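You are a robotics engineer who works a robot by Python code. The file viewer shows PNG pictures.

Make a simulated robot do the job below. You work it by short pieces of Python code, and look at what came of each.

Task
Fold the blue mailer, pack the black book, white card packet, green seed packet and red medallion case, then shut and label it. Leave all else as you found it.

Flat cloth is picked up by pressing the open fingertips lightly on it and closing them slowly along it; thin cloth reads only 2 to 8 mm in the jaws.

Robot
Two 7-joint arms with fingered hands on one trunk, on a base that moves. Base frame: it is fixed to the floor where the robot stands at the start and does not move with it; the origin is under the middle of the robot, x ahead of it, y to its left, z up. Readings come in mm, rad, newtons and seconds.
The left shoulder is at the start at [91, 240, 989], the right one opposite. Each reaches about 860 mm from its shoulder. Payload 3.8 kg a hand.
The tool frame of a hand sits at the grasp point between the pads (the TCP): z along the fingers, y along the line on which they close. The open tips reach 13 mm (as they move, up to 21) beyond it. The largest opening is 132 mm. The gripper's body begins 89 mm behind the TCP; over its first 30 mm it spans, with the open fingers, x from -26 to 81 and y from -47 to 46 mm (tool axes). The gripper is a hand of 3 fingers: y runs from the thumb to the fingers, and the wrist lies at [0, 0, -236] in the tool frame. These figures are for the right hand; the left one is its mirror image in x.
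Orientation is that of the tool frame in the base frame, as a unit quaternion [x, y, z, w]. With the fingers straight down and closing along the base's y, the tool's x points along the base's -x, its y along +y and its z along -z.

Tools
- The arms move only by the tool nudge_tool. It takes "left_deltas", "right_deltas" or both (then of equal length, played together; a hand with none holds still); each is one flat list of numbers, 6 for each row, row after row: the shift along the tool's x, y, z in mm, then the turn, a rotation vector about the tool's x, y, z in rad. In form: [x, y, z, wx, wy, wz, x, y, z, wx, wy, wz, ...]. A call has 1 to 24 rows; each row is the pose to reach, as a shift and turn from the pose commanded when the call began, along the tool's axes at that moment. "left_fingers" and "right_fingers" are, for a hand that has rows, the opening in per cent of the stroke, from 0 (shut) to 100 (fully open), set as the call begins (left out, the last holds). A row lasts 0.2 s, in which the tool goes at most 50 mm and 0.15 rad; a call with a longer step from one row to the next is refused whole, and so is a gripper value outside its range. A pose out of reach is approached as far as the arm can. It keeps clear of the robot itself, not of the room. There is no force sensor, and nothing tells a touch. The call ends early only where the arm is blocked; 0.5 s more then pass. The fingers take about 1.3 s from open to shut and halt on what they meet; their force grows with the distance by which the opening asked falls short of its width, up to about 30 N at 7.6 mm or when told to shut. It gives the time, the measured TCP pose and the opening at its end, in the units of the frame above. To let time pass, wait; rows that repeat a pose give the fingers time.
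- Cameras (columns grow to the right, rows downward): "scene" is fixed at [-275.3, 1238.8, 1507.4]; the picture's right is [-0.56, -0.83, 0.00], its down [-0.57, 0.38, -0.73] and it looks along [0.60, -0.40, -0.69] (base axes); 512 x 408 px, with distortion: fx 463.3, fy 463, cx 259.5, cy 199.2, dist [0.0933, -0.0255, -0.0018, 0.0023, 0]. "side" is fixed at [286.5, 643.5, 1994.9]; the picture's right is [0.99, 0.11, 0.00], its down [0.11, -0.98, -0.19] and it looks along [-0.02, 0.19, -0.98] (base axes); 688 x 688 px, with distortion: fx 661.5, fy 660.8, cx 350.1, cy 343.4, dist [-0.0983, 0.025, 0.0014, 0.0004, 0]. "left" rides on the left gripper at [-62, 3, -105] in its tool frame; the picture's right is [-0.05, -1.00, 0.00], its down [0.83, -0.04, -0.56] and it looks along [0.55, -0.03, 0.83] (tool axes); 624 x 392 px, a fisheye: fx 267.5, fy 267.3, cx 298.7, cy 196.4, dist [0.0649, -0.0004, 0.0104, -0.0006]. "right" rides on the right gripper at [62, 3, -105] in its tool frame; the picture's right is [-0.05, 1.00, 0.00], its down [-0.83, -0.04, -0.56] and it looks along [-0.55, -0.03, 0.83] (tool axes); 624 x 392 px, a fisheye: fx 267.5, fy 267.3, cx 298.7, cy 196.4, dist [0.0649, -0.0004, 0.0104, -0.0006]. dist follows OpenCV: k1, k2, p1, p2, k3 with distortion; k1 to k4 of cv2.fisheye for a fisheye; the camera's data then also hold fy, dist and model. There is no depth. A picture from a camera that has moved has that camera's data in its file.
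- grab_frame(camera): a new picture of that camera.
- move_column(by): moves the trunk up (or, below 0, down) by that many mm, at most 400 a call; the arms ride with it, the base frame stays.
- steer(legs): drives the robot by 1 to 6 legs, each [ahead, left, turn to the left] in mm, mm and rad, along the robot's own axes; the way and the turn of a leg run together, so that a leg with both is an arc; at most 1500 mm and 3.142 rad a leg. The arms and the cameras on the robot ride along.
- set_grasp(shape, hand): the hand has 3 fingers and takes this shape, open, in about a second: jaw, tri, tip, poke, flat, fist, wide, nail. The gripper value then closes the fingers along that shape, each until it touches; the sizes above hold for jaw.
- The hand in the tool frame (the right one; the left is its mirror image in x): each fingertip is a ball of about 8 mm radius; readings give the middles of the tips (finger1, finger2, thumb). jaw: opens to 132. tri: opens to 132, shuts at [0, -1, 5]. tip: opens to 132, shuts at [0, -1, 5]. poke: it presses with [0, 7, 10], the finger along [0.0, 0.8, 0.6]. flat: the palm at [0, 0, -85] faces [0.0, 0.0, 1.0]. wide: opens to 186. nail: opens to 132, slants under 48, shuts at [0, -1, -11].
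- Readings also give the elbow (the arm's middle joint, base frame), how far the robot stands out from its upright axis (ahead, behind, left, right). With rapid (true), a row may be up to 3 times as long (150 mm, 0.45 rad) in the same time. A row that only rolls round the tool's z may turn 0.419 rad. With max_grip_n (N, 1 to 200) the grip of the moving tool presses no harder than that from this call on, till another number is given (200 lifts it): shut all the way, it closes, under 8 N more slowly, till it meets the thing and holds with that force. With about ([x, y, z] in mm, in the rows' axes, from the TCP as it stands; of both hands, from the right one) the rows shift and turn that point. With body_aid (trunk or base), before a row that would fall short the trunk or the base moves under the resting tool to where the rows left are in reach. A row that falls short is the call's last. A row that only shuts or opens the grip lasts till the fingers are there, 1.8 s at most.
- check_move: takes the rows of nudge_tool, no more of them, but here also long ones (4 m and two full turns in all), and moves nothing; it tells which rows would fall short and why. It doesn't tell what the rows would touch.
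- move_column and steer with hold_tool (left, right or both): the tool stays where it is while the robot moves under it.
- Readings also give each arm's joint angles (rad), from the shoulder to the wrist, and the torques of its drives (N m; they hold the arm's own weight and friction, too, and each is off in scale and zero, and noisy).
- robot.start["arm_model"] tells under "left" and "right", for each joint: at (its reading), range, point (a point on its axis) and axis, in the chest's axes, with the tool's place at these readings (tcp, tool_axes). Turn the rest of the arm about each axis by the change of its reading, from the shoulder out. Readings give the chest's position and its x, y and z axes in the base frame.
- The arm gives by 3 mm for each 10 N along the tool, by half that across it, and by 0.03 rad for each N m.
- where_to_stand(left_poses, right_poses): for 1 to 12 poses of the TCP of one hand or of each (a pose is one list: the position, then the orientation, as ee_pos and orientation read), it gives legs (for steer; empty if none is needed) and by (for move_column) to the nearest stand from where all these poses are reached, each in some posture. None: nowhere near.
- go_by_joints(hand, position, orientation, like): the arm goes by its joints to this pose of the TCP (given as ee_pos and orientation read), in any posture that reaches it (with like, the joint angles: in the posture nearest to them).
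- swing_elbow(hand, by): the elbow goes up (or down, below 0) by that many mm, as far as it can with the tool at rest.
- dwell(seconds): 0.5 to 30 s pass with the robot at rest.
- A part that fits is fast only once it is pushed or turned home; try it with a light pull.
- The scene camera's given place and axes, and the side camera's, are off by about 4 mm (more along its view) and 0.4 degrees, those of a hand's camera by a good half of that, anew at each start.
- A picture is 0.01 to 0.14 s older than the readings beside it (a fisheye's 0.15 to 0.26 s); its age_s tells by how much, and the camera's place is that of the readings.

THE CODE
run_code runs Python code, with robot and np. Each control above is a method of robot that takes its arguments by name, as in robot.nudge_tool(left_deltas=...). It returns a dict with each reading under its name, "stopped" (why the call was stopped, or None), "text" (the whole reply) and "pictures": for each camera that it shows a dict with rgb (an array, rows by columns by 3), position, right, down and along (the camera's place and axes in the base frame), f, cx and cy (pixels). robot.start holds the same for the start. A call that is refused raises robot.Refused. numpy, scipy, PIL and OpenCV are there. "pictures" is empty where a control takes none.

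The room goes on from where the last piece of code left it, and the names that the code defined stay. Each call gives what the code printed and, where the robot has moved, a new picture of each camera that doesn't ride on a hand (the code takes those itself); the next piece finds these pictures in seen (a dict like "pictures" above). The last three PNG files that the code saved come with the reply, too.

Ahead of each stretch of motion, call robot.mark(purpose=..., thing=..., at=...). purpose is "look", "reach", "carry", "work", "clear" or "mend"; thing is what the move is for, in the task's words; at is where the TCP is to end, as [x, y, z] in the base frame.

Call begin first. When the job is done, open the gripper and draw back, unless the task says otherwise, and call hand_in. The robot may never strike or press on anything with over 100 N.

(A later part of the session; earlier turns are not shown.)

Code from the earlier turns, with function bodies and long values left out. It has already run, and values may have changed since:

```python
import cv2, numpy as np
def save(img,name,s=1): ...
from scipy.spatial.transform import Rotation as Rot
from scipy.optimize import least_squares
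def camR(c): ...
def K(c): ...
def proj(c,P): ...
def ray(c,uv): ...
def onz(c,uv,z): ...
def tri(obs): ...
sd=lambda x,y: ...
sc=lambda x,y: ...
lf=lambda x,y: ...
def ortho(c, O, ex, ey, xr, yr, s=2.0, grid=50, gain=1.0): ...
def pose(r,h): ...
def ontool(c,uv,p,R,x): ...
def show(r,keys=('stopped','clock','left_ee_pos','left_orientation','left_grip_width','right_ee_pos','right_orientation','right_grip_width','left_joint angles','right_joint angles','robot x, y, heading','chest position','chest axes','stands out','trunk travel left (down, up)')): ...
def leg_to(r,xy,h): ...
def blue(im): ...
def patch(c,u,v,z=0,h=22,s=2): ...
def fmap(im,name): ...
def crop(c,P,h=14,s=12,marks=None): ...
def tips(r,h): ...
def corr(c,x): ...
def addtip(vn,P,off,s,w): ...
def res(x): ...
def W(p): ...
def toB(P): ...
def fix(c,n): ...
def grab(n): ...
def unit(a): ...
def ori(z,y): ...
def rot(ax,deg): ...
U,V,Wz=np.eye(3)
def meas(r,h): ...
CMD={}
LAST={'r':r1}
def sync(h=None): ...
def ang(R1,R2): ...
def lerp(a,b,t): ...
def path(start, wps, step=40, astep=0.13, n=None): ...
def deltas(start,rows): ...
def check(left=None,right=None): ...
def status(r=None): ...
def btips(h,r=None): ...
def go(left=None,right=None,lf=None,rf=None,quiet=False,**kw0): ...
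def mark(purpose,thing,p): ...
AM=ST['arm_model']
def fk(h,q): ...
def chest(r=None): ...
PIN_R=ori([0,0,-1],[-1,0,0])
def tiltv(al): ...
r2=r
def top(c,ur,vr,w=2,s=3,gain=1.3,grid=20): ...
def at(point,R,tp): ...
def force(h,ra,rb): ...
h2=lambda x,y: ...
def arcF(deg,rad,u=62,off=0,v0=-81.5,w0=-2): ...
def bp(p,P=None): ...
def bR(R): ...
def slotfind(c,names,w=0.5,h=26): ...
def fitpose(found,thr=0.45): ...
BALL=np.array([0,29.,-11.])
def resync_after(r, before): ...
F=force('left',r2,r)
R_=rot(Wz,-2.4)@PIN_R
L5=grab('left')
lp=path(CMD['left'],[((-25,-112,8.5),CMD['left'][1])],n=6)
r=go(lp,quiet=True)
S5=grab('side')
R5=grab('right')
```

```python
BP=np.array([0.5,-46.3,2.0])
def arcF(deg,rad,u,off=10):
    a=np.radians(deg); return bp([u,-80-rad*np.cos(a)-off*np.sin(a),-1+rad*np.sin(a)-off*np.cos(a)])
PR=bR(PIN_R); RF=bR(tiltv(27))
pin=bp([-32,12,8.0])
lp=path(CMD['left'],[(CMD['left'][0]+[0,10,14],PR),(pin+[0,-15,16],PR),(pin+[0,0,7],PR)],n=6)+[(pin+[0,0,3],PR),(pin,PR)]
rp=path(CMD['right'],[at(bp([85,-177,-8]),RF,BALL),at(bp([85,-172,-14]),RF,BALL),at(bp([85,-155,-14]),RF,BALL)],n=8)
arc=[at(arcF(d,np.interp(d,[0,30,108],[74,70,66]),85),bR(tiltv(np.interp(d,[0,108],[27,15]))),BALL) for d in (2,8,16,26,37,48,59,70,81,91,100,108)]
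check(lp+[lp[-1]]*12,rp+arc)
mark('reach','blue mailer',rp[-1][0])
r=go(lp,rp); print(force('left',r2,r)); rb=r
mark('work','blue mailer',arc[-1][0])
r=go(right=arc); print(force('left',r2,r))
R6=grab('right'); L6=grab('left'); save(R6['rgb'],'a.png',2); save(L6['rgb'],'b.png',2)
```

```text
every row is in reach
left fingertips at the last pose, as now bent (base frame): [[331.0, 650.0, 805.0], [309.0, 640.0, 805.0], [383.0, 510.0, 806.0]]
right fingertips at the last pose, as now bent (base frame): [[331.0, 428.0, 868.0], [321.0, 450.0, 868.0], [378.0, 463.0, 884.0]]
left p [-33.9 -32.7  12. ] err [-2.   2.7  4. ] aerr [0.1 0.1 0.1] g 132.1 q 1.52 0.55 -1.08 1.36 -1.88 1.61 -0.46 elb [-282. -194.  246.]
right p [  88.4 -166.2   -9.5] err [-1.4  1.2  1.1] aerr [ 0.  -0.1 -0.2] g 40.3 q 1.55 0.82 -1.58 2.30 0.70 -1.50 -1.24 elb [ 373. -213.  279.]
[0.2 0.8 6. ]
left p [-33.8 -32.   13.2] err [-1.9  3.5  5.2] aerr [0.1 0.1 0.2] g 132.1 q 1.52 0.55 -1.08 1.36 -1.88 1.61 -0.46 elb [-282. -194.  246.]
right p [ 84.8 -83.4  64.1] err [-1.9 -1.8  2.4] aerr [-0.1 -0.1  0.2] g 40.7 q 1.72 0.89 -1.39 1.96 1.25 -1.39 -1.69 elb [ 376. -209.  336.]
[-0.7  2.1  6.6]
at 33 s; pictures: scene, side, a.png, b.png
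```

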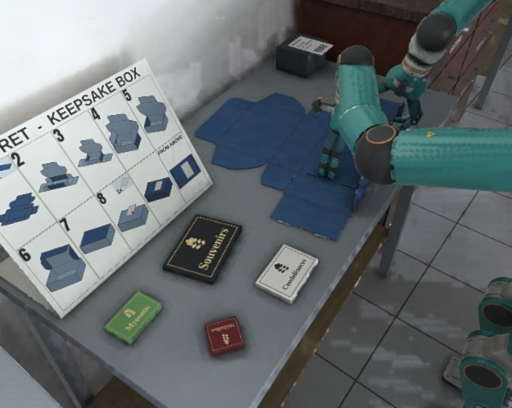

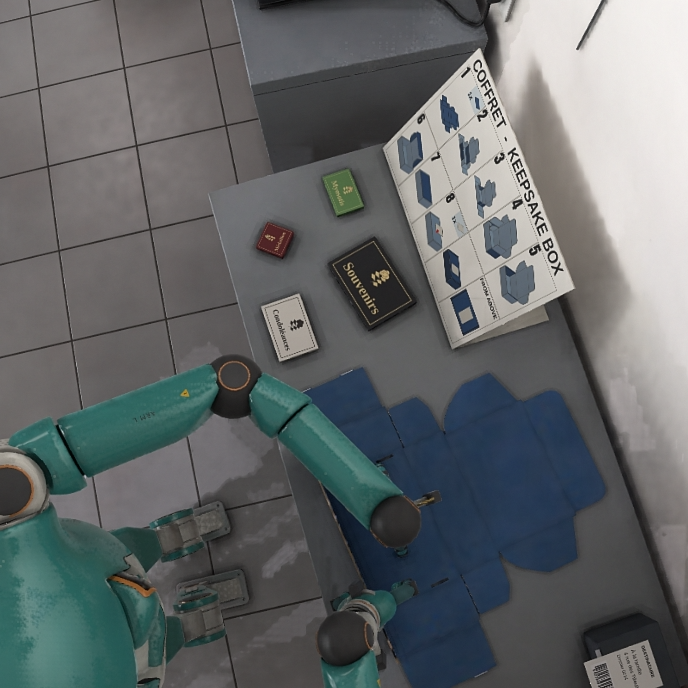

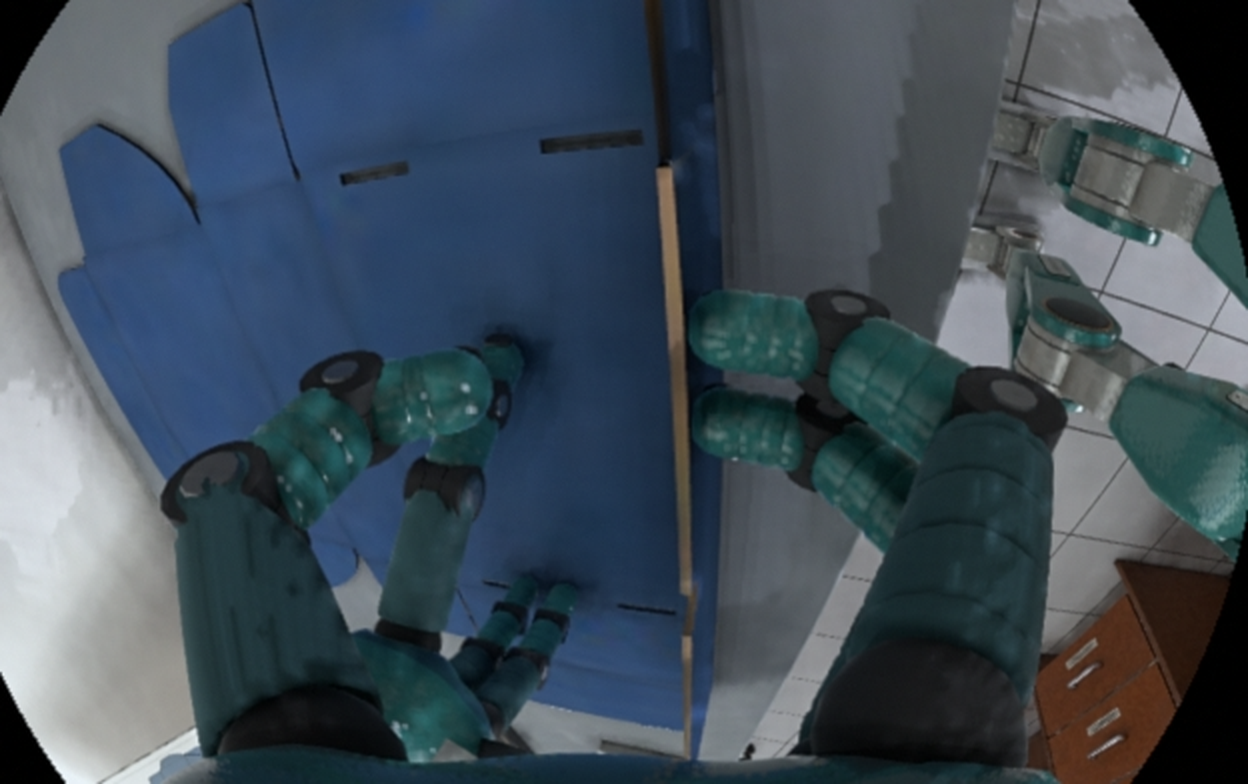

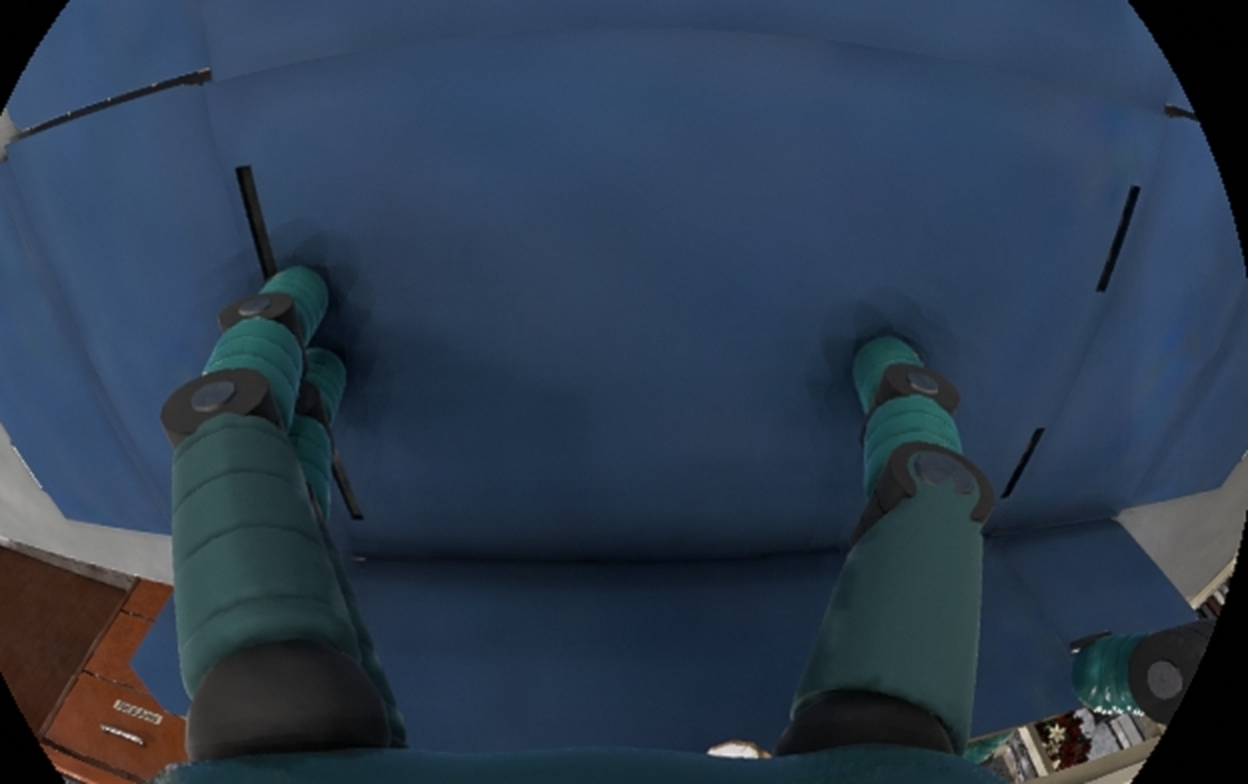

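```python
ANG=dict(F=100,Bk=0,lid=0,tuck=0,eFL=0,eFR=0,eBL=0,eBR=0,dL=0,dR=0,oL=0,oR=0,sL=0,sR=0,iL=0,iR=0)
def hinge(pt,ax,deg):
    R=rot(ax,deg); pt=np.array([pt[0],pt[1],0.]); T=np.eye(4); T[:3,:3]=R; T[:3,3]=pt-R@pt; return T
def panels(A=None,P=None,T0=None):
    A=A or ANG; P=BP if P is None else P
    T=np.eye(4); T[:3,:3]=rot(Wz,P[2]); T[:2,3]=P[:2]
    if T0 is not None: T=T@T0
    out={}
    out['base']=(T,[(-122,-79),(122,-79),(122,79),(-122,79)])
    TF=T@hinge((0,-79),-U,A['F']); out['F']=(TF,[(-120.5,-79),(-120.5,-157.5),(120.5,-157.5),(120.5,-79)])
    TB=T@hinge((0,79),U,A['Bk']); out['Bk']=(TB,[(-120.5,79),(-120.5,157),(120.5,157),(120.5,79)])
    TL=TB@hinge((0,157),U,A['lid']); out['lid']=(TL,[(-113,157),(-113,312),(113,312),(113,157)])
    out['tuck']=(TL@hinge((0,312),U,A['tuck']),[(-107,312),(-107,366),(-101,379),(-88,384),(88,384),(101,379),(107,366),(107,312)])
    for s,n in ((-1,'L'),(1,'R')):
        ax=-s*V; m=lambda L:[(s*a,b) for a,b in L]
        out['eF'+n]=(TF@hinge((s*120.5,0),ax,A['eF'+n]),m([(120.5,-82),(195,-82),(195,-139),(170,-152),(120.5,-156)]))
        out['eB'+n]=(TB@hinge((s*120.5,0),ax,A['eB'+n]),m([(120.5,82),(195,82),(195,139),(170,152),(120.5,156)]))
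        out['d'+n]=(TL@hinge((s*113,0),ax,A['d'+n]),m([(113,159),(128,163),(147,176),(168,202),(181,226),(181,281),(113,306)]))
        To=T@hinge((s*122,0),ax,A['o'+n]); out['o'+n]=(To,m([(122,-80),(202,-80),(202,80),(122,80)]))
        Ts=To@hinge((s*202,0),ax,A['s'+n]); out['s'+n]=(Ts,m([(202,-76),(208,-76),(208,76),(202,76)]))
        out['i'+n]=(Ts@hinge((s*208,0),ax,A['i'+n]),m([(208,-76),(284,-74),(284,-54),(288,-53),(288,-30),(284,-29),(284,29),(288,30),(288,53),(284,54),(284,74),(208,76)]))
        for k,vv in (('a',41.7),('b',-41.7)): out['slot'+n+k]=(T,m([(114.3,vv-16),(118.6,vv-16),(118.6,vv+16),(114.3,vv+16)]))
    return out
def ppt(name,x,y,z=0,A=None,P=None): return (panels(A,P)[name][0]@[x,y,z,1])[:3]
def overlay(c,A=None,P=None,s=2,box=None,gain=1.3,T0=None):
    im=np.clip(cv2.resize(c['rgb'],None,fx=s,fy=s,interpolation=cv2.INTER_CUBIC)*gain,0,255).astype(np.uint8)
    for n,(T,poly) in panels(A,P,T0).items():
        q=np.array([(T@[a,b,0,1])[:3] for a,b in poly+poly[:1]])
        pts=np.vstack([np.linspace(a,b,10) for a,b in zip(q,q[1:])]); Pw=W(pts)
        uv=(proj(c,Pw)+.5)*s-.5; d=(Pw-c['position']); ok=(d@camR(c)[2])/np.linalg.norm(d,axis=1)>0.25
        for a,b,o1,o2 in zip(uv,uv[1:],ok,ok[1:]):
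            if o1 and o2: cv2.line(im,tuple(int(round(t*8)) for t in a),tuple(int(round(t*8)) for t in b),(255,255,0),1,cv2.LINE_AA,3)
    if box: im=im[int(box[1]*s):int(box[3]*s),int(box[0]*s):int(box[2]*s)]
    return im
def fit(ob,keys=(),pose=True,apply=True):
    # ob: (camera, pixel, panel, x, y[, z])
    def unpack(x):
        A=dict(ANG); A.update(dict(zip(keys,x[3:]))); return A,(x[:3] if pose else BP)
    def f(x):
        A,P=unpack(x); pn=panels(A,P); o=[]
        for c,uv,n,*q in ob:
            X=W((pn[n][0]@[q[0],q[1],q[2] if len(q)>2 else 0,1])[:3]); o+=list((proj(c,X)[0]-uv)*np.linalg.norm(X-c['position'])/c['f'])
        return np.r_[o,(x[:3]-BP)*0.01]
    s=least_squares(f,np.r_[BP,[ANG[k] for k in keys]]); A,P=unpack(s.x)
    print('pose',P,{k:round(float(A[k]),1) for k in keys},'res mm',s.fun[:-3])
    if apply: ANG.update(A); BP[:]=P
ob=[(R6,h2(591,141),'base',116.4,-41.7),(R6,h2(375,174),'base',116.4,41.7),(R6,h2(647,609),'base',-116.4,-41.7),(R6,h2(664,168),'F',120.5,-157.5,-1.5),
(L6,h2(243,167),'base',-116.4,57.7),(L6,h2(1134,187),'base',116.4,57.7),(L6,h2(1101,291),'base',116.4,25.7),(L6,h2(1039,429),'base',116.4,-25.7),(L6,h2(359,518),'base',-116.4,-57.7)]
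fit(ob,['F'])
S6=grab('side')
save(overlay(R6),'a.png'); save(overlay(L6),'b.png'); save(overlay(S6,s=3,box=(260,340,640,688)),'c.png')
```

```text
pose [  1.6 -37.2   6.6] {'F': 93.8} res mm [ 1.4 -0.6  1.5 -1.5  0.3 -2.7 -0.1 -1.3  0.2 -0.2 -1.7 -1.1 -2.2 -1.4 -1.  -1.4 -0.6 -0.5]
at 33 s; pictures: a.png, b.png, c.png
```

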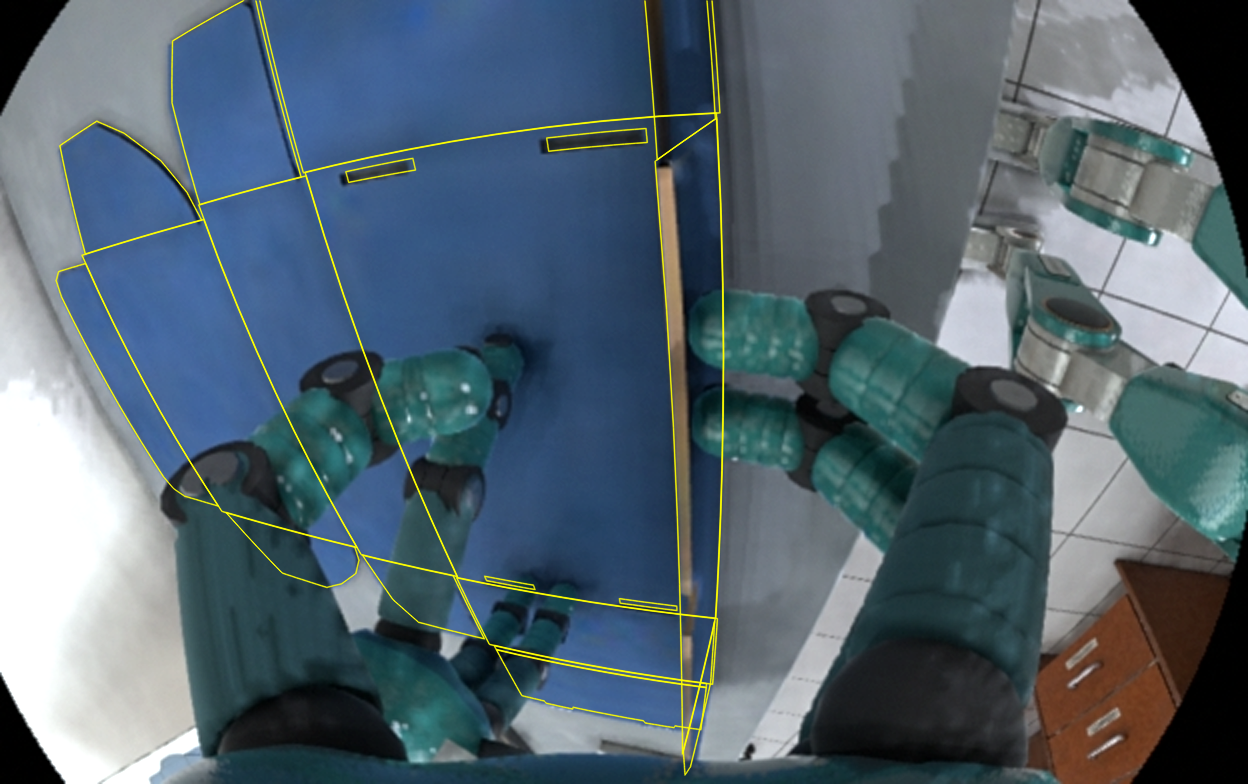

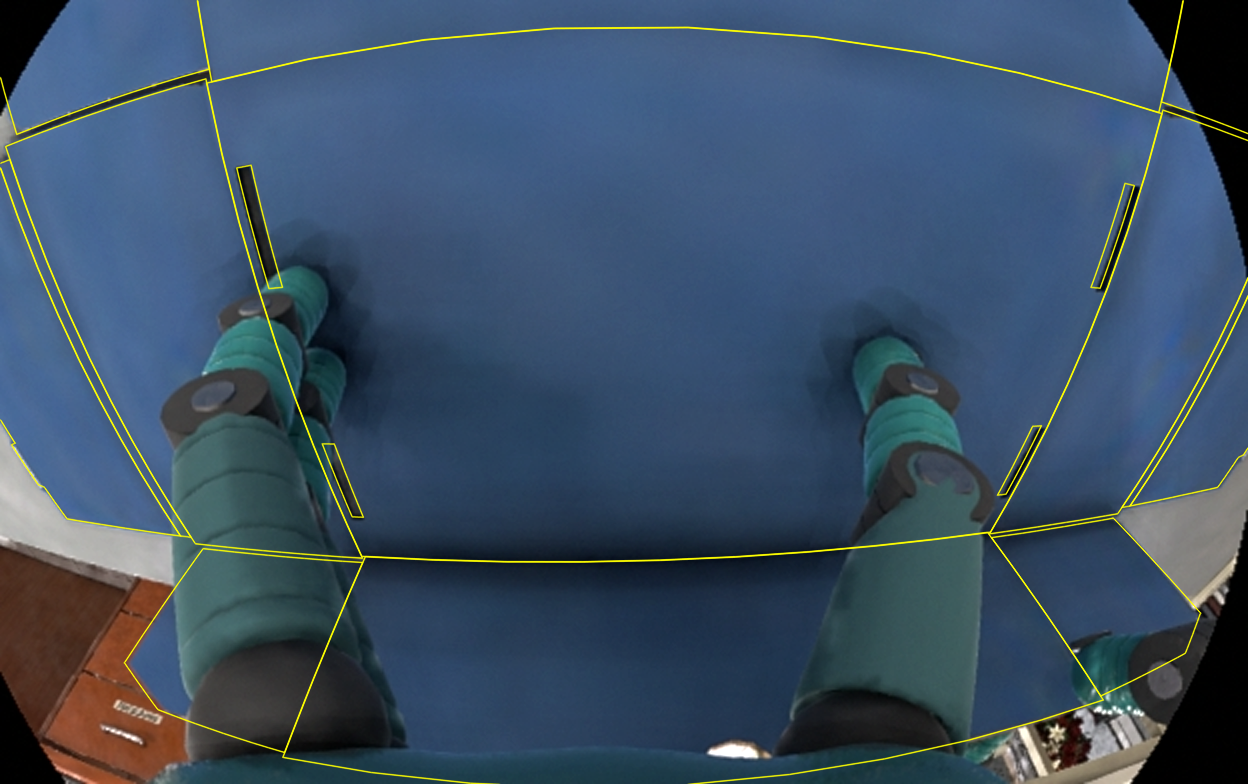

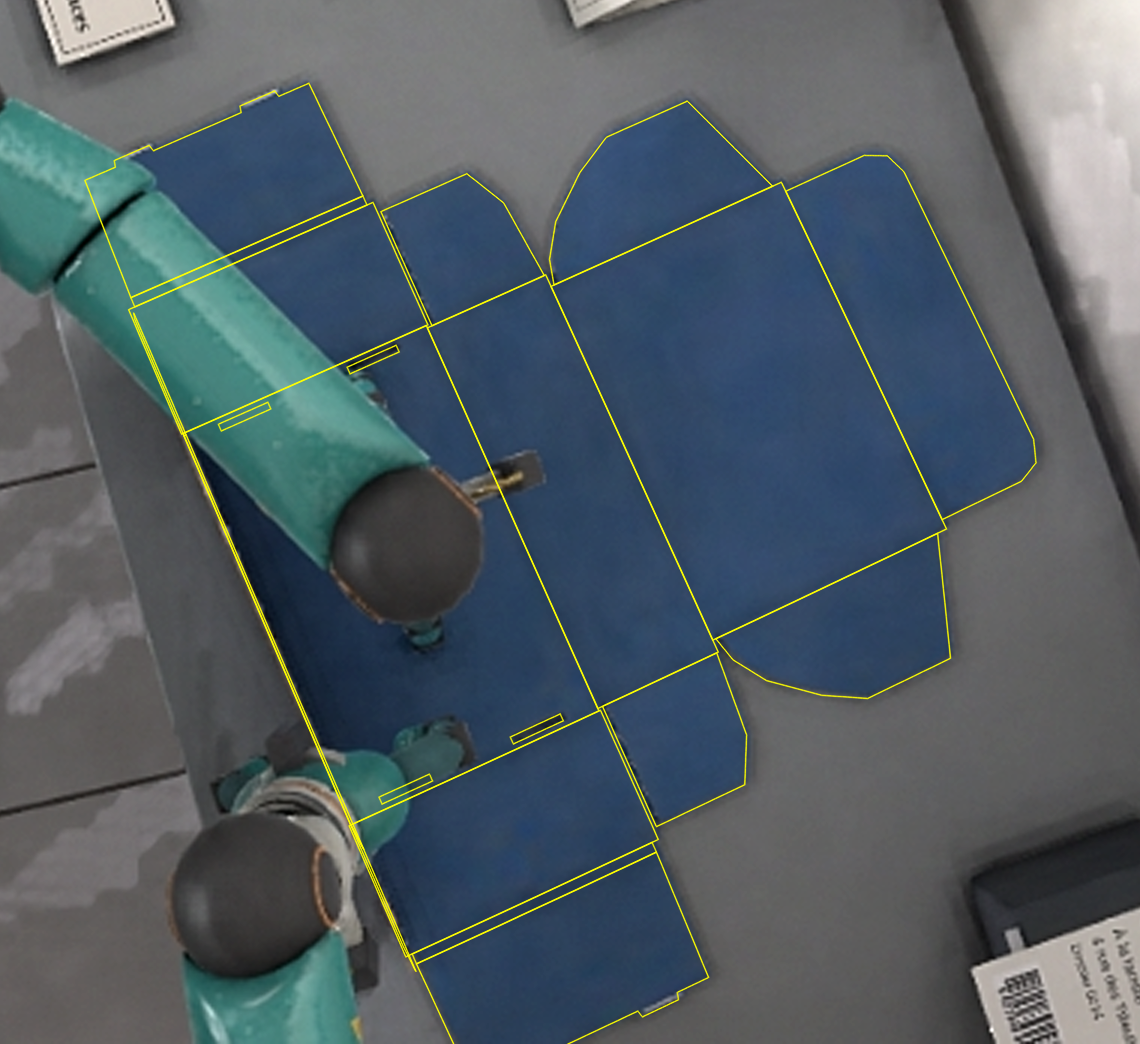

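```python
def arcF(deg,rad,u,off=10.5):
    a=np.radians(deg); return bp([u,-79-rad*np.cos(a)-off*np.sin(a),rad*np.sin(a)-off*np.cos(a)])
sync_r=LAST['r']
RF=bR(tiltv(13))
lp=[(CMD['left'][0]+[0,0,-3.5],CMD['left'][1])]
rp=[CMD['right']]+[at(arcF(d,66,76),RF,BALL) for d in (101,109,116,116)]
mark('work','blue mailer',rp[-1][0])
r=go(lp,rp); print(force('left',r2,r)); ra=r
R7=grab('right')
rp=[at(arcF(d,66,76),RF,BALL) for d in (102,88,76)]
r=go(right=rp); print(force('right',r,ra))
R8=grab('right'); L8=grab('left'); S8=grab('side')
ANG['F']=115; save(overlay(R7),'a.png'); ANG['F']=90; save(overlay(R8),'b.png'); save(overlay(L8),'c.png')
```

```text
left p [-33.6 -33.3  11.4] err [-1.7  2.2  6.9] aerr [0.5 0.  0.2] g 131.3 q 1.52 0.54 -1.08 1.36 -1.89 1.60 -0.46 elb [-282. -194.  246.]
right p [ 78.  -60.7  63.7] err [-2.4 -3.6  4. ] aerr [-0.1 -0.1  0.1] g 41.6 q 1.73 0.85 -1.38 1.83 1.31 -1.36 -1.87 elb [ 365. -204.  338.]
[-1.9  1.1 11.8]
left p [-34.1 -33.2  11.6] err [-2.2  2.2  7.1] aerr [0.2 0.1 0.2] g 131.4 q 1.52 0.55 -1.08 1.36 -1.88 1.61 -0.45 elb [-280. -197.  248.]
right p [  83.8 -100.    59.9] err [-1.9  2.5  2.6] aerr [ 0.2 -0.2 -0.1] g 41.0 q 1.73 0.91 -1.40 2.00 1.28 -1.37 -1.74 elb [ 380. -210.  338.]
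[-2.  -1.6 -4.1]
at 36 s; pictures: scene, side, a.png, b.png, c.png
```

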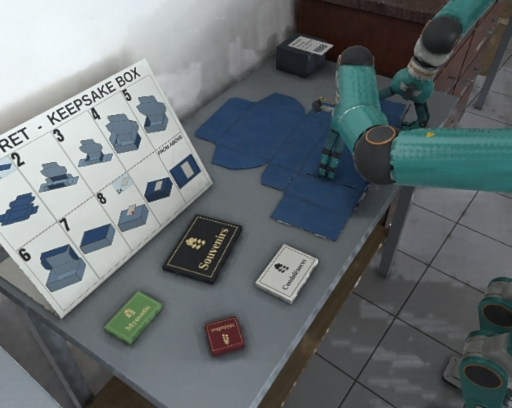

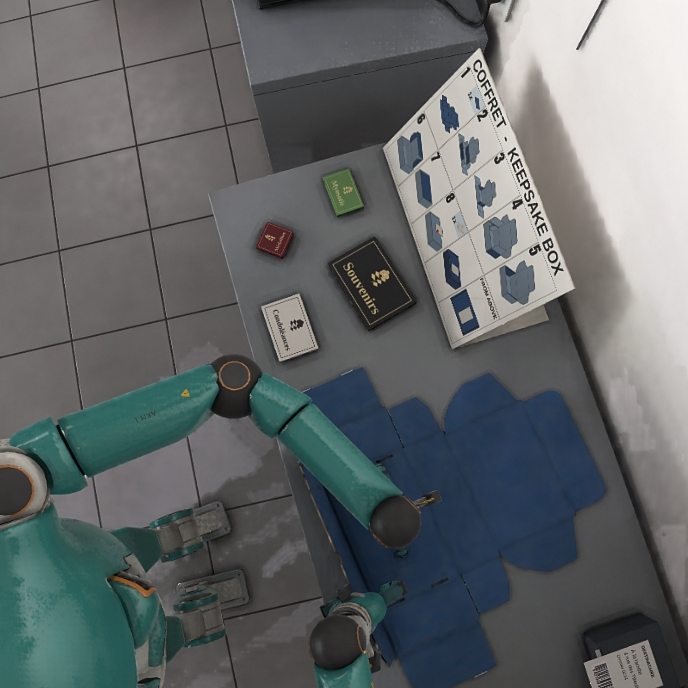

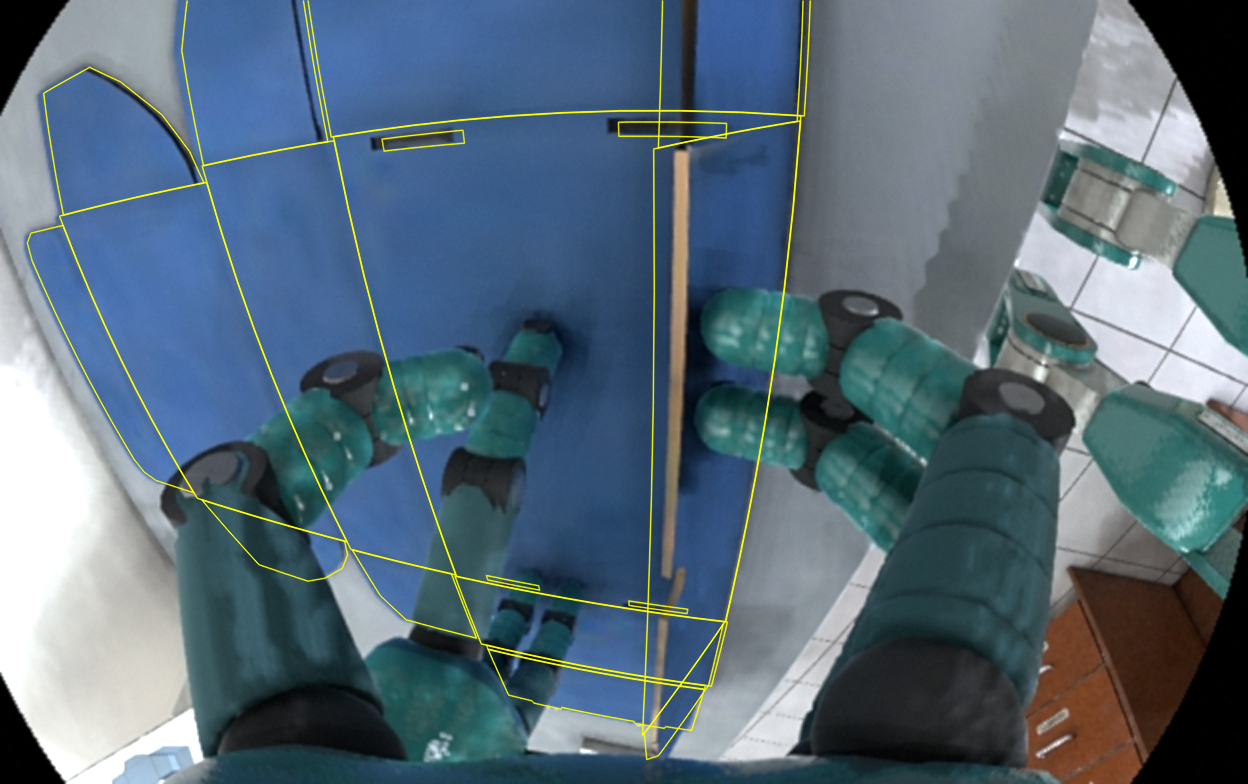

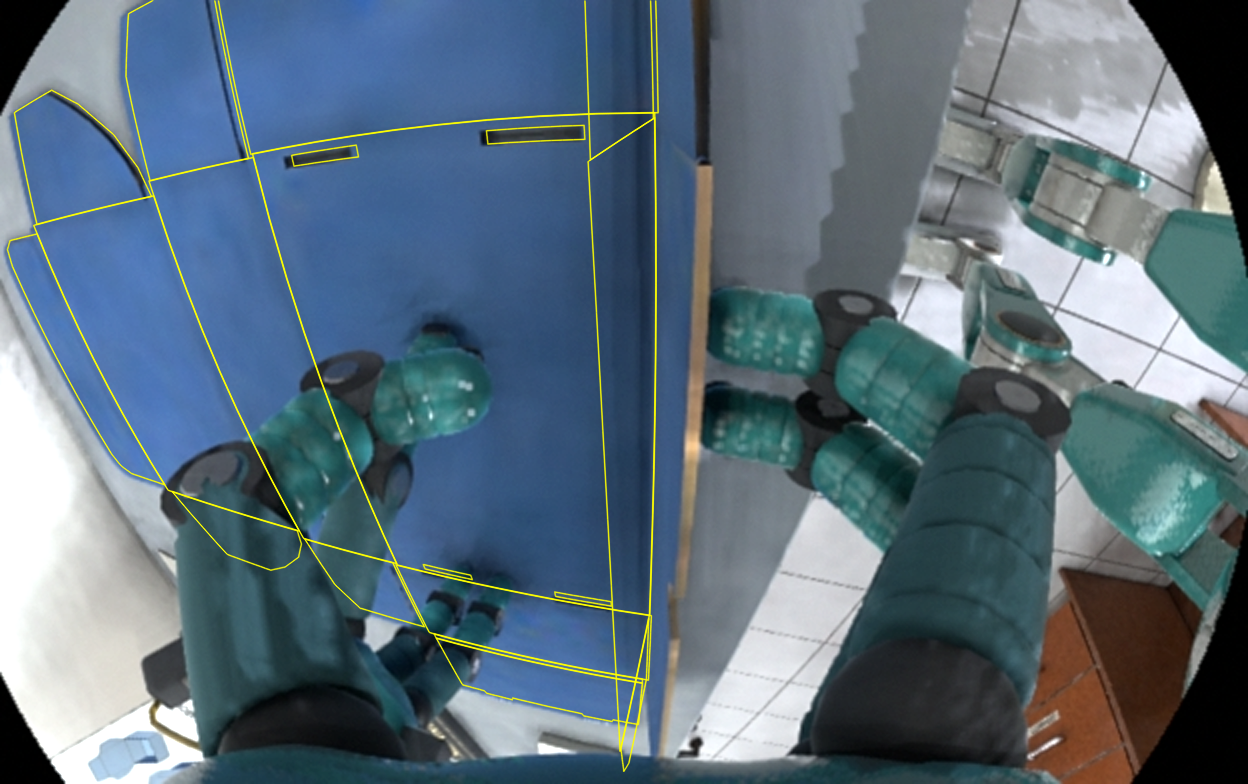

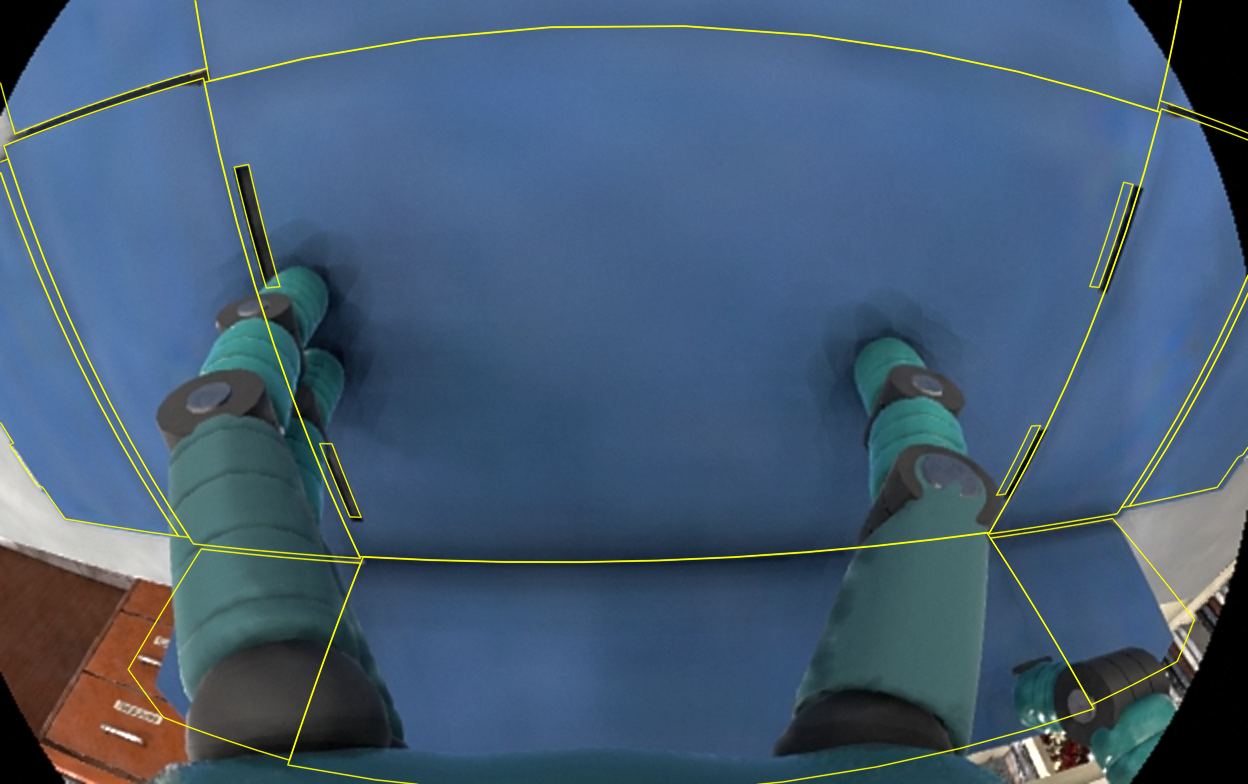

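```python
rp=[at(arcF(d,66,76),RF,BALL) for d in (62,48,38)]
mark('clear','blue mailer',rp[-1][0])
r=go(right=rp)
R9=grab('right')
for c,uv in ((R7,(682,150)),(R8,(705,166))):
    fit([(c,h2(*uv),'F',120.5,-157.5,-1.2)],['F'],pose=False,apply=False)
ANG['F']=70; save(overlay(R9),'a.png')
```

```text
left p [-33.9 -33.3  11.5] err [-2.   2.1  7. ] aerr [0.3 0.4 0.1] g 131.2 q 1.53 0.55 -1.08 1.36 -1.88 1.61 -0.45 elb [-280. -197.  248.]
right p [  86.4 -136.1   29.9] err [-3.  -1.6  1.7] aerr [ 0.2 -0.2 -0.2] g 41.0 q 1.67 0.90 -1.44 2.11 1.18 -1.37 -1.63 elb [ 382. -216.  321.]
pose [  1.6 -37.2   6.6] {'F': 111.8} res mm [-0.   0.1]
pose [  1.6 -37.2   6.6] {'F': 77.4} res mm [-0. -1.]
at 37 s; pictures: scene, side, a.png
```

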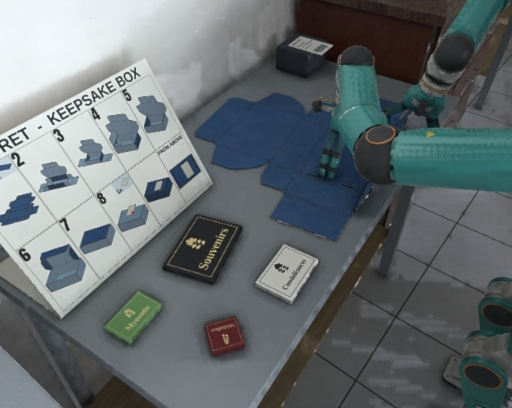

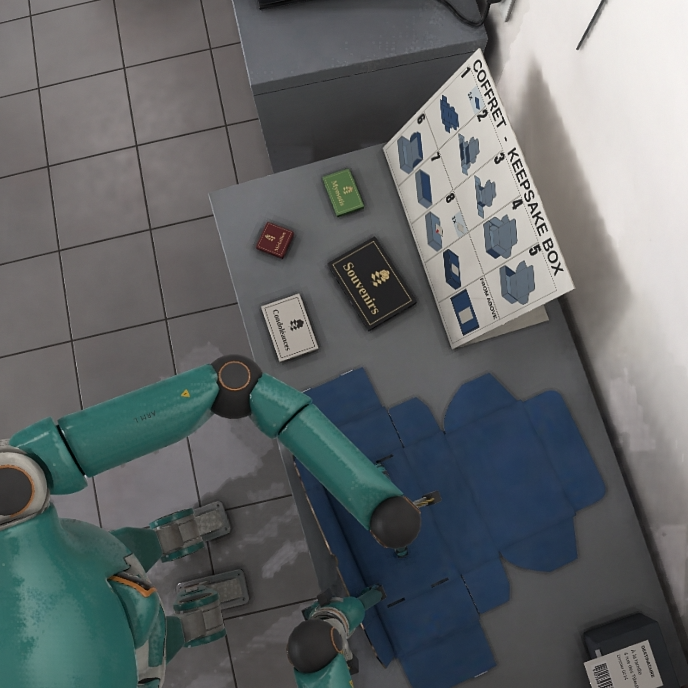

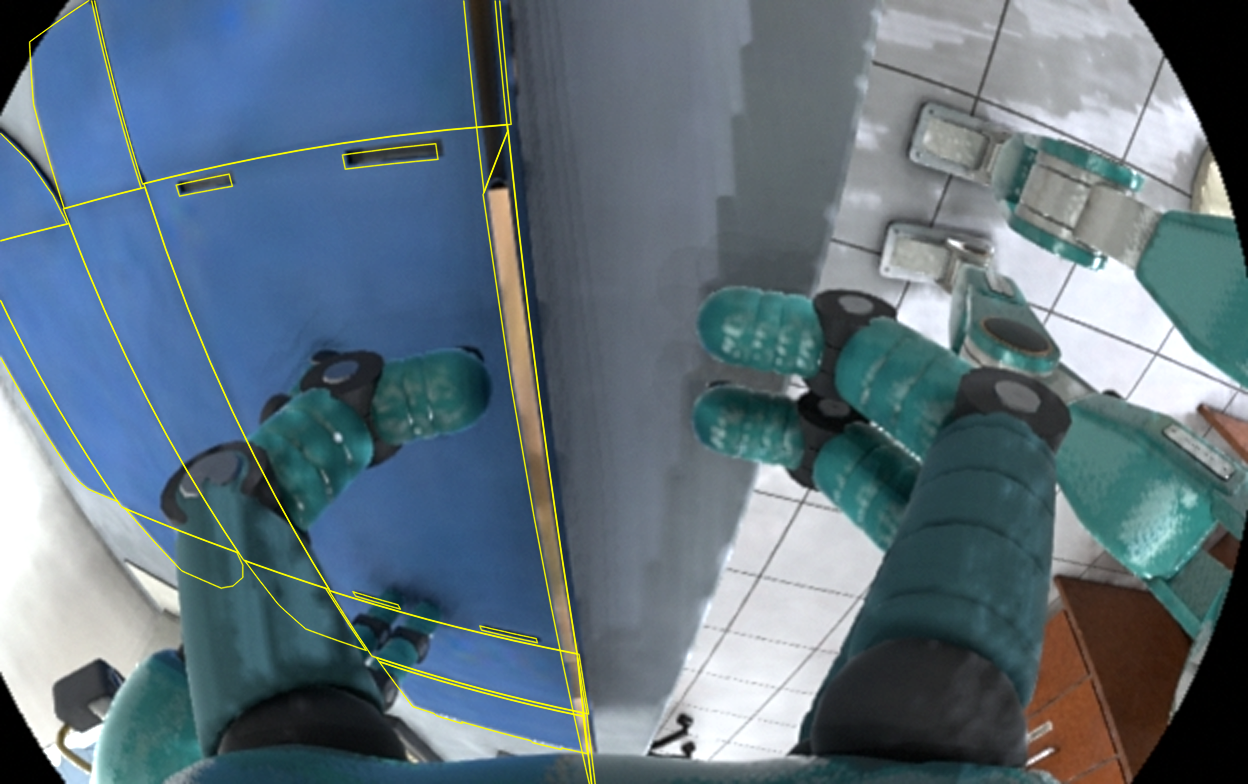

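```python
sync('right')
rp=[at(arcF(d,66,76),RF,BALL) for d in (55,75,95,110,122,131,136,136)]
mark('work','blue mailer',rp[-1][0])
r=go(right=rp); R7=grab('right'); ra=r
rp=[at(arcF(d,66,76),RF,BALL) for d in (120,100,82,70)]
r=go(right=rp); R8=grab('right')
ANG['F']=134; save(overlay(R7),'a.png'); ANG['F']=90; save(overlay(R8),'b.png')
```

```text
left p [-33.9 -33.5  11.6] err [-2.   2.   7.1] aerr [0.3 0.2 0.1] g 131.3 q 1.52 0.54 -1.09 1.36 -1.88 1.60 -0.46 elb [-282. -198.  246.]
right p [ 79.  -36.4  48. ] err [ 1.   0.2 -1.2] aerr [-0.  -0.2  0.1] g 42.0 q 1.72 0.82 -1.41 1.72 1.31 -1.32 -1.94 elb [ 356. -199.  331.]
left p [-33.5 -33.4  11.8] err [-1.6  2.   7.3] aerr [0.3 0.2 0.1] g 131.4 q 1.52 0.54 -1.09 1.36 -1.88 1.60 -0.46 elb [-280. -200.  251.]
right p [  87.7 -106.8   52.6] err [ 1.3  1.8 -1.6] aerr [ 0.2 -0.2  0.1] g 40.6 q 1.70 0.91 -1.40 2.02 1.25 -1.37 -1.73 elb [ 383. -212.  335.]
at 40 s; pictures: scene, side, a.png, b.png
```

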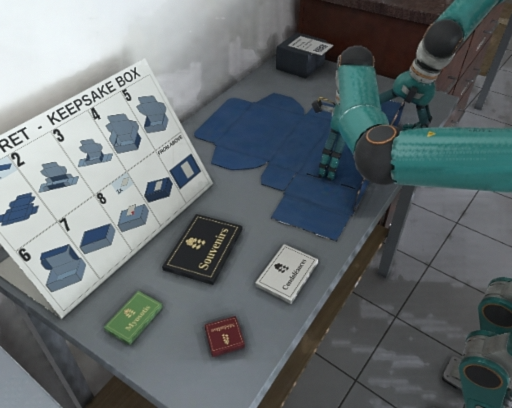

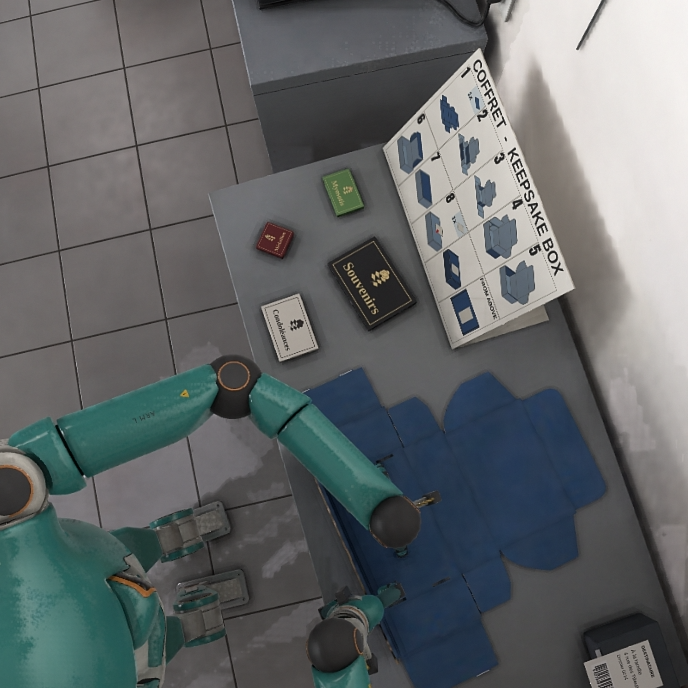

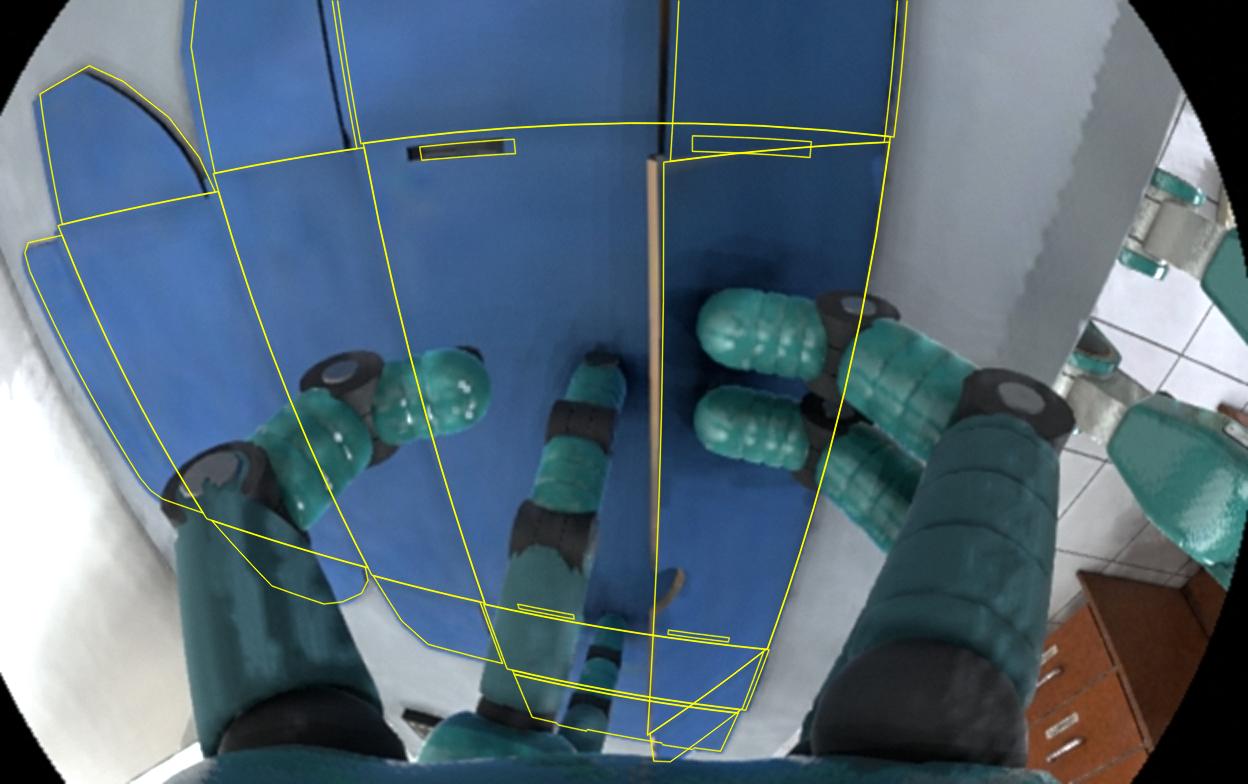

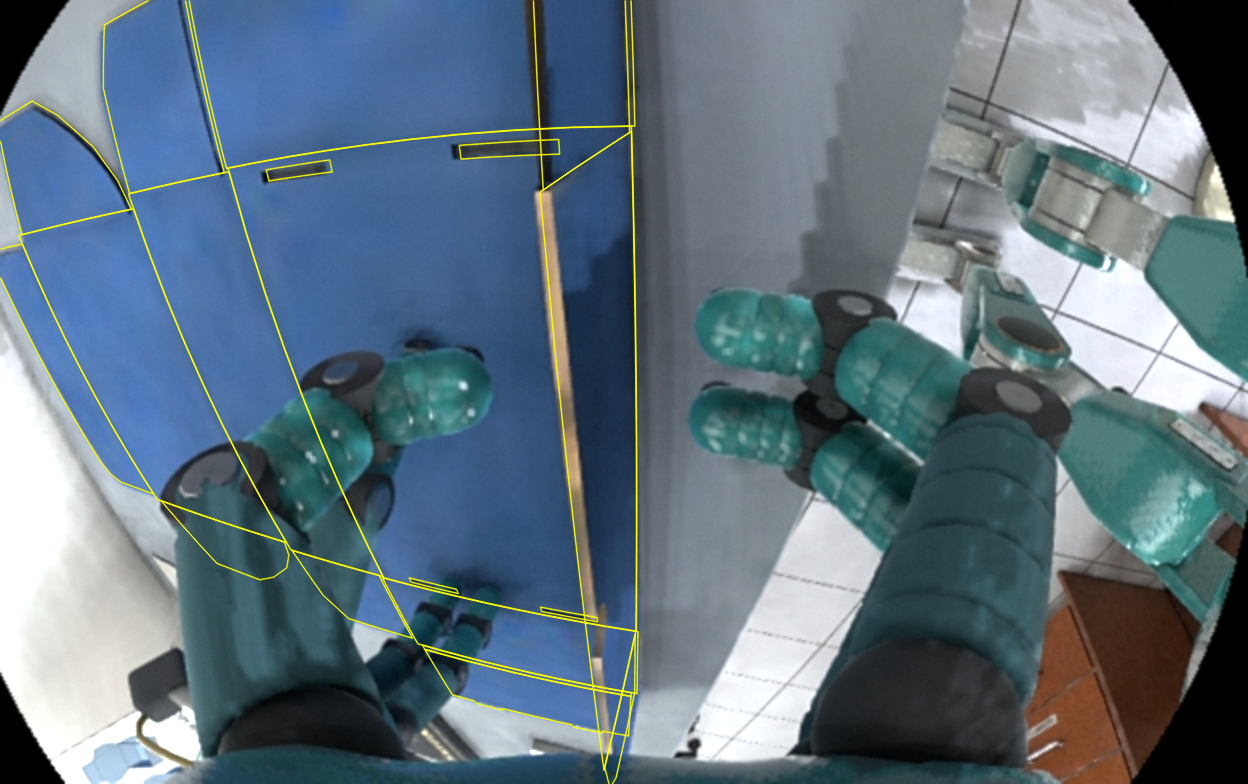

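```python
ANG['F']=89.5
def oriL(psi,gam=None,dl=None):
    a=np.radians(psi); er=np.array([0,np.cos(a),np.sin(a)]); n=np.array([0,np.sin(a),-np.cos(a)])
    gam=np.interp(psi,[30,85],[15,0]) if gam is None else gam
    dl=np.interp(psi,[-20,30,90],[5,8,20]) if dl is None else dl
    return ori(U-er*np.tan(np.radians(dl))-Wz*np.tan(np.radians(gam)),n)
TIP=np.array([0,-0.5,4.7])
VB=-128
def backarc(psi,r=62,u=-106):
    a=np.radians(psi); return np.array([u,VB+79+r*np.cos(a),r*np.sin(a)])
Lwait=(np.array([-232,45,78.]),oriL(-15))
Ls=[(np.array([-60,-25,75.]),PR),(np.array([-170,20,90.]),lerp((0,PR),(0,oriL(-15)),0.55)[1]),Lwait,at((-106,2,60),oriL(-20),TIP)]+[at(backarc(p),oriL(p),TIP) for p in (50,70,90,110,134)]
R0_=bR(tiltv(0))
Rs=[CMD['right'],at(bp([30,-80,70]),R0_,TIP),at(bp([-25,-80,14]),R0_,TIP),at((-25,-195,178),tiltv(10),TIP)]+[at((-25,VB-80,14),tiltv(t),TIP) for t in (10,10,15,25,30)]
check(Ls,Rs)
def ik(h,target,q0,elbow=None,r=None):
    cp,cR=chest(r); rng=np.array(AM[h]['range']); q0=np.clip(np.array(q0,float),rng[:,0]+1e-3,rng[:,1]-1e-3)
    def f(q):
        p,R,pts,_=fk(h,q)
        return np.r_[cp+cR@p-target[0],200*Rot.from_matrix((cR@R).T@target[1]).as_rotvec(),0.8*(q-q0),0.8*(q-rng.mean(1))/(rng[:,1]-rng[:,0])*2]
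    s=least_squares(f,q0,bounds=(rng[:,0],rng[:,1])); p,R,pts,_=fk(h,s.x)
    return s.x,np.linalg.norm(s.fun[:6]),cp+cR@pts[3]
def iks(h,rows,q=None):
    q=q if q is not None else LAST['r'][h+'_joint angles']
    for t in rows:
        q,e,el=ik(h,t,q); print(h,np.round(t[0]),' '.join('%.2f'%a for a in q),'err %.1f'%e,'elbow',np.round(el))
iks('left',Ls); iks('right',Rs)
```

```text
left hand would fall short: row 3, 4, 8, 9 (row 3: the arm is stretched; short by 20.0 mm and 0.175 rad; another posture of the arm reaches the last pose; with body_aid the robot looks for a place from which the rows are in reach)
left fingertips at the last pose, as now bent (base frame): [[315.0, 638.0, 906.0], [326.0, 653.0, 890.0], [220.0, 604.0, 795.0]]
right fingertips at the last pose, as now bent (base frame): [[171.0, 479.0, 814.0], [161.0, 501.0, 814.0], [213.0, 510.0, 845.0]]
left [-60. -25.  75.] 1.64 0.66 -1.11 1.41 -1.73 1.64 -0.47 err 0.0 elbow [-306. -194.  297.]
left [-170.   20.   90.] 1.32 0.91 -0.73 1.09 -1.23 1.48 -1.11 err 0.0 elbow [-406. -248.  251.]
left [-232.   45.   78.] 1.40 0.73 -1.05 0.19 -0.45 1.77 -1.70 err 17.6 elbow [-348. -222.  236.]
left [-111.    2.   61.] 1.22 0.83 -0.99 0.91 -0.45 1.31 -1.45 err 0.0 elbow [-394. -258.  207.]
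left [-110.   -8.   49.] 1.17 0.79 -0.83 0.93 -0.70 1.36 -2.59 err 0.0 elbow [-390. -262.  194.]
left [-110.  -27.   60.] 1.07 0.87 -0.74 1.16 -0.76 1.26 -2.82 err 0.0 elbow [-418. -287.  187.]
left [-110.  -48.   64.] 0.91 0.91 -0.58 1.41 -0.91 1.13 -3.00 err 0.0 elbow [-443. -326.  168.]
left [-110.  -70.   60.] 0.63 0.46 0.08 1.66 -1.57 1.46 -3.00 err 12.2 elbow [-357. -387.   58.]
left [-110.  -93.   46.] 0.57 1.03 -0.50 2.04 -1.57 0.55 -3.00 err 55.0 elbow [-490. -414.  156.]
right [  86. -109.   54.] 1.67 0.90 -1.36 2.03 1.25 -1.40 -1.73 err 0.0 elbow [ 384. -214.  327.]
right [  41. -114.   75.] 1.71 0.72 -1.27 1.76 1.50 -1.54 -1.86 err 0.0 elbow [ 329. -194.  321.]
right [ -14. -120.   19.] 1.66 0.53 -1.32 1.62 1.39 -1.49 -1.82 err 0.0 elbow [ 276. -188.  283.]
right [ -25. -196.  183.] 1.95 0.60 -1.17 2.01 1.56 -1.70 -1.31 err 0.0 elbow [ 268. -184.  387.]
right [ -25. -209.   19.] 1.69 0.51 -1.44 2.02 1.19 -1.52 -1.24 err 0.0 elbow [ 265. -186.  289.]
right [ -25. -209.   19.] 1.70 0.51 -1.44 2.02 1.19 -1.52 -1.24 err 0.0 elbow [ 265. -186.  289.]
right [ -25. -210.   18.] 1.71 0.49 -1.47 2.07 1.10 -1.55 -1.16 err 0.0 elbow [ 258. -186.  291.]
right [ -25. -210.   18.] 1.72 0.44 -1.55 2.15 0.92 -1.64 -1.02 err 0.0 elbow [ 241. -186.  288.]
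right [ -25. -211.   18.] 1.72 0.40 -1.59 2.17 0.83 -1.70 -0.96 err 0.0 elbow [ 231. -187.  284.]
at 40 s; pictures: scene, side
```

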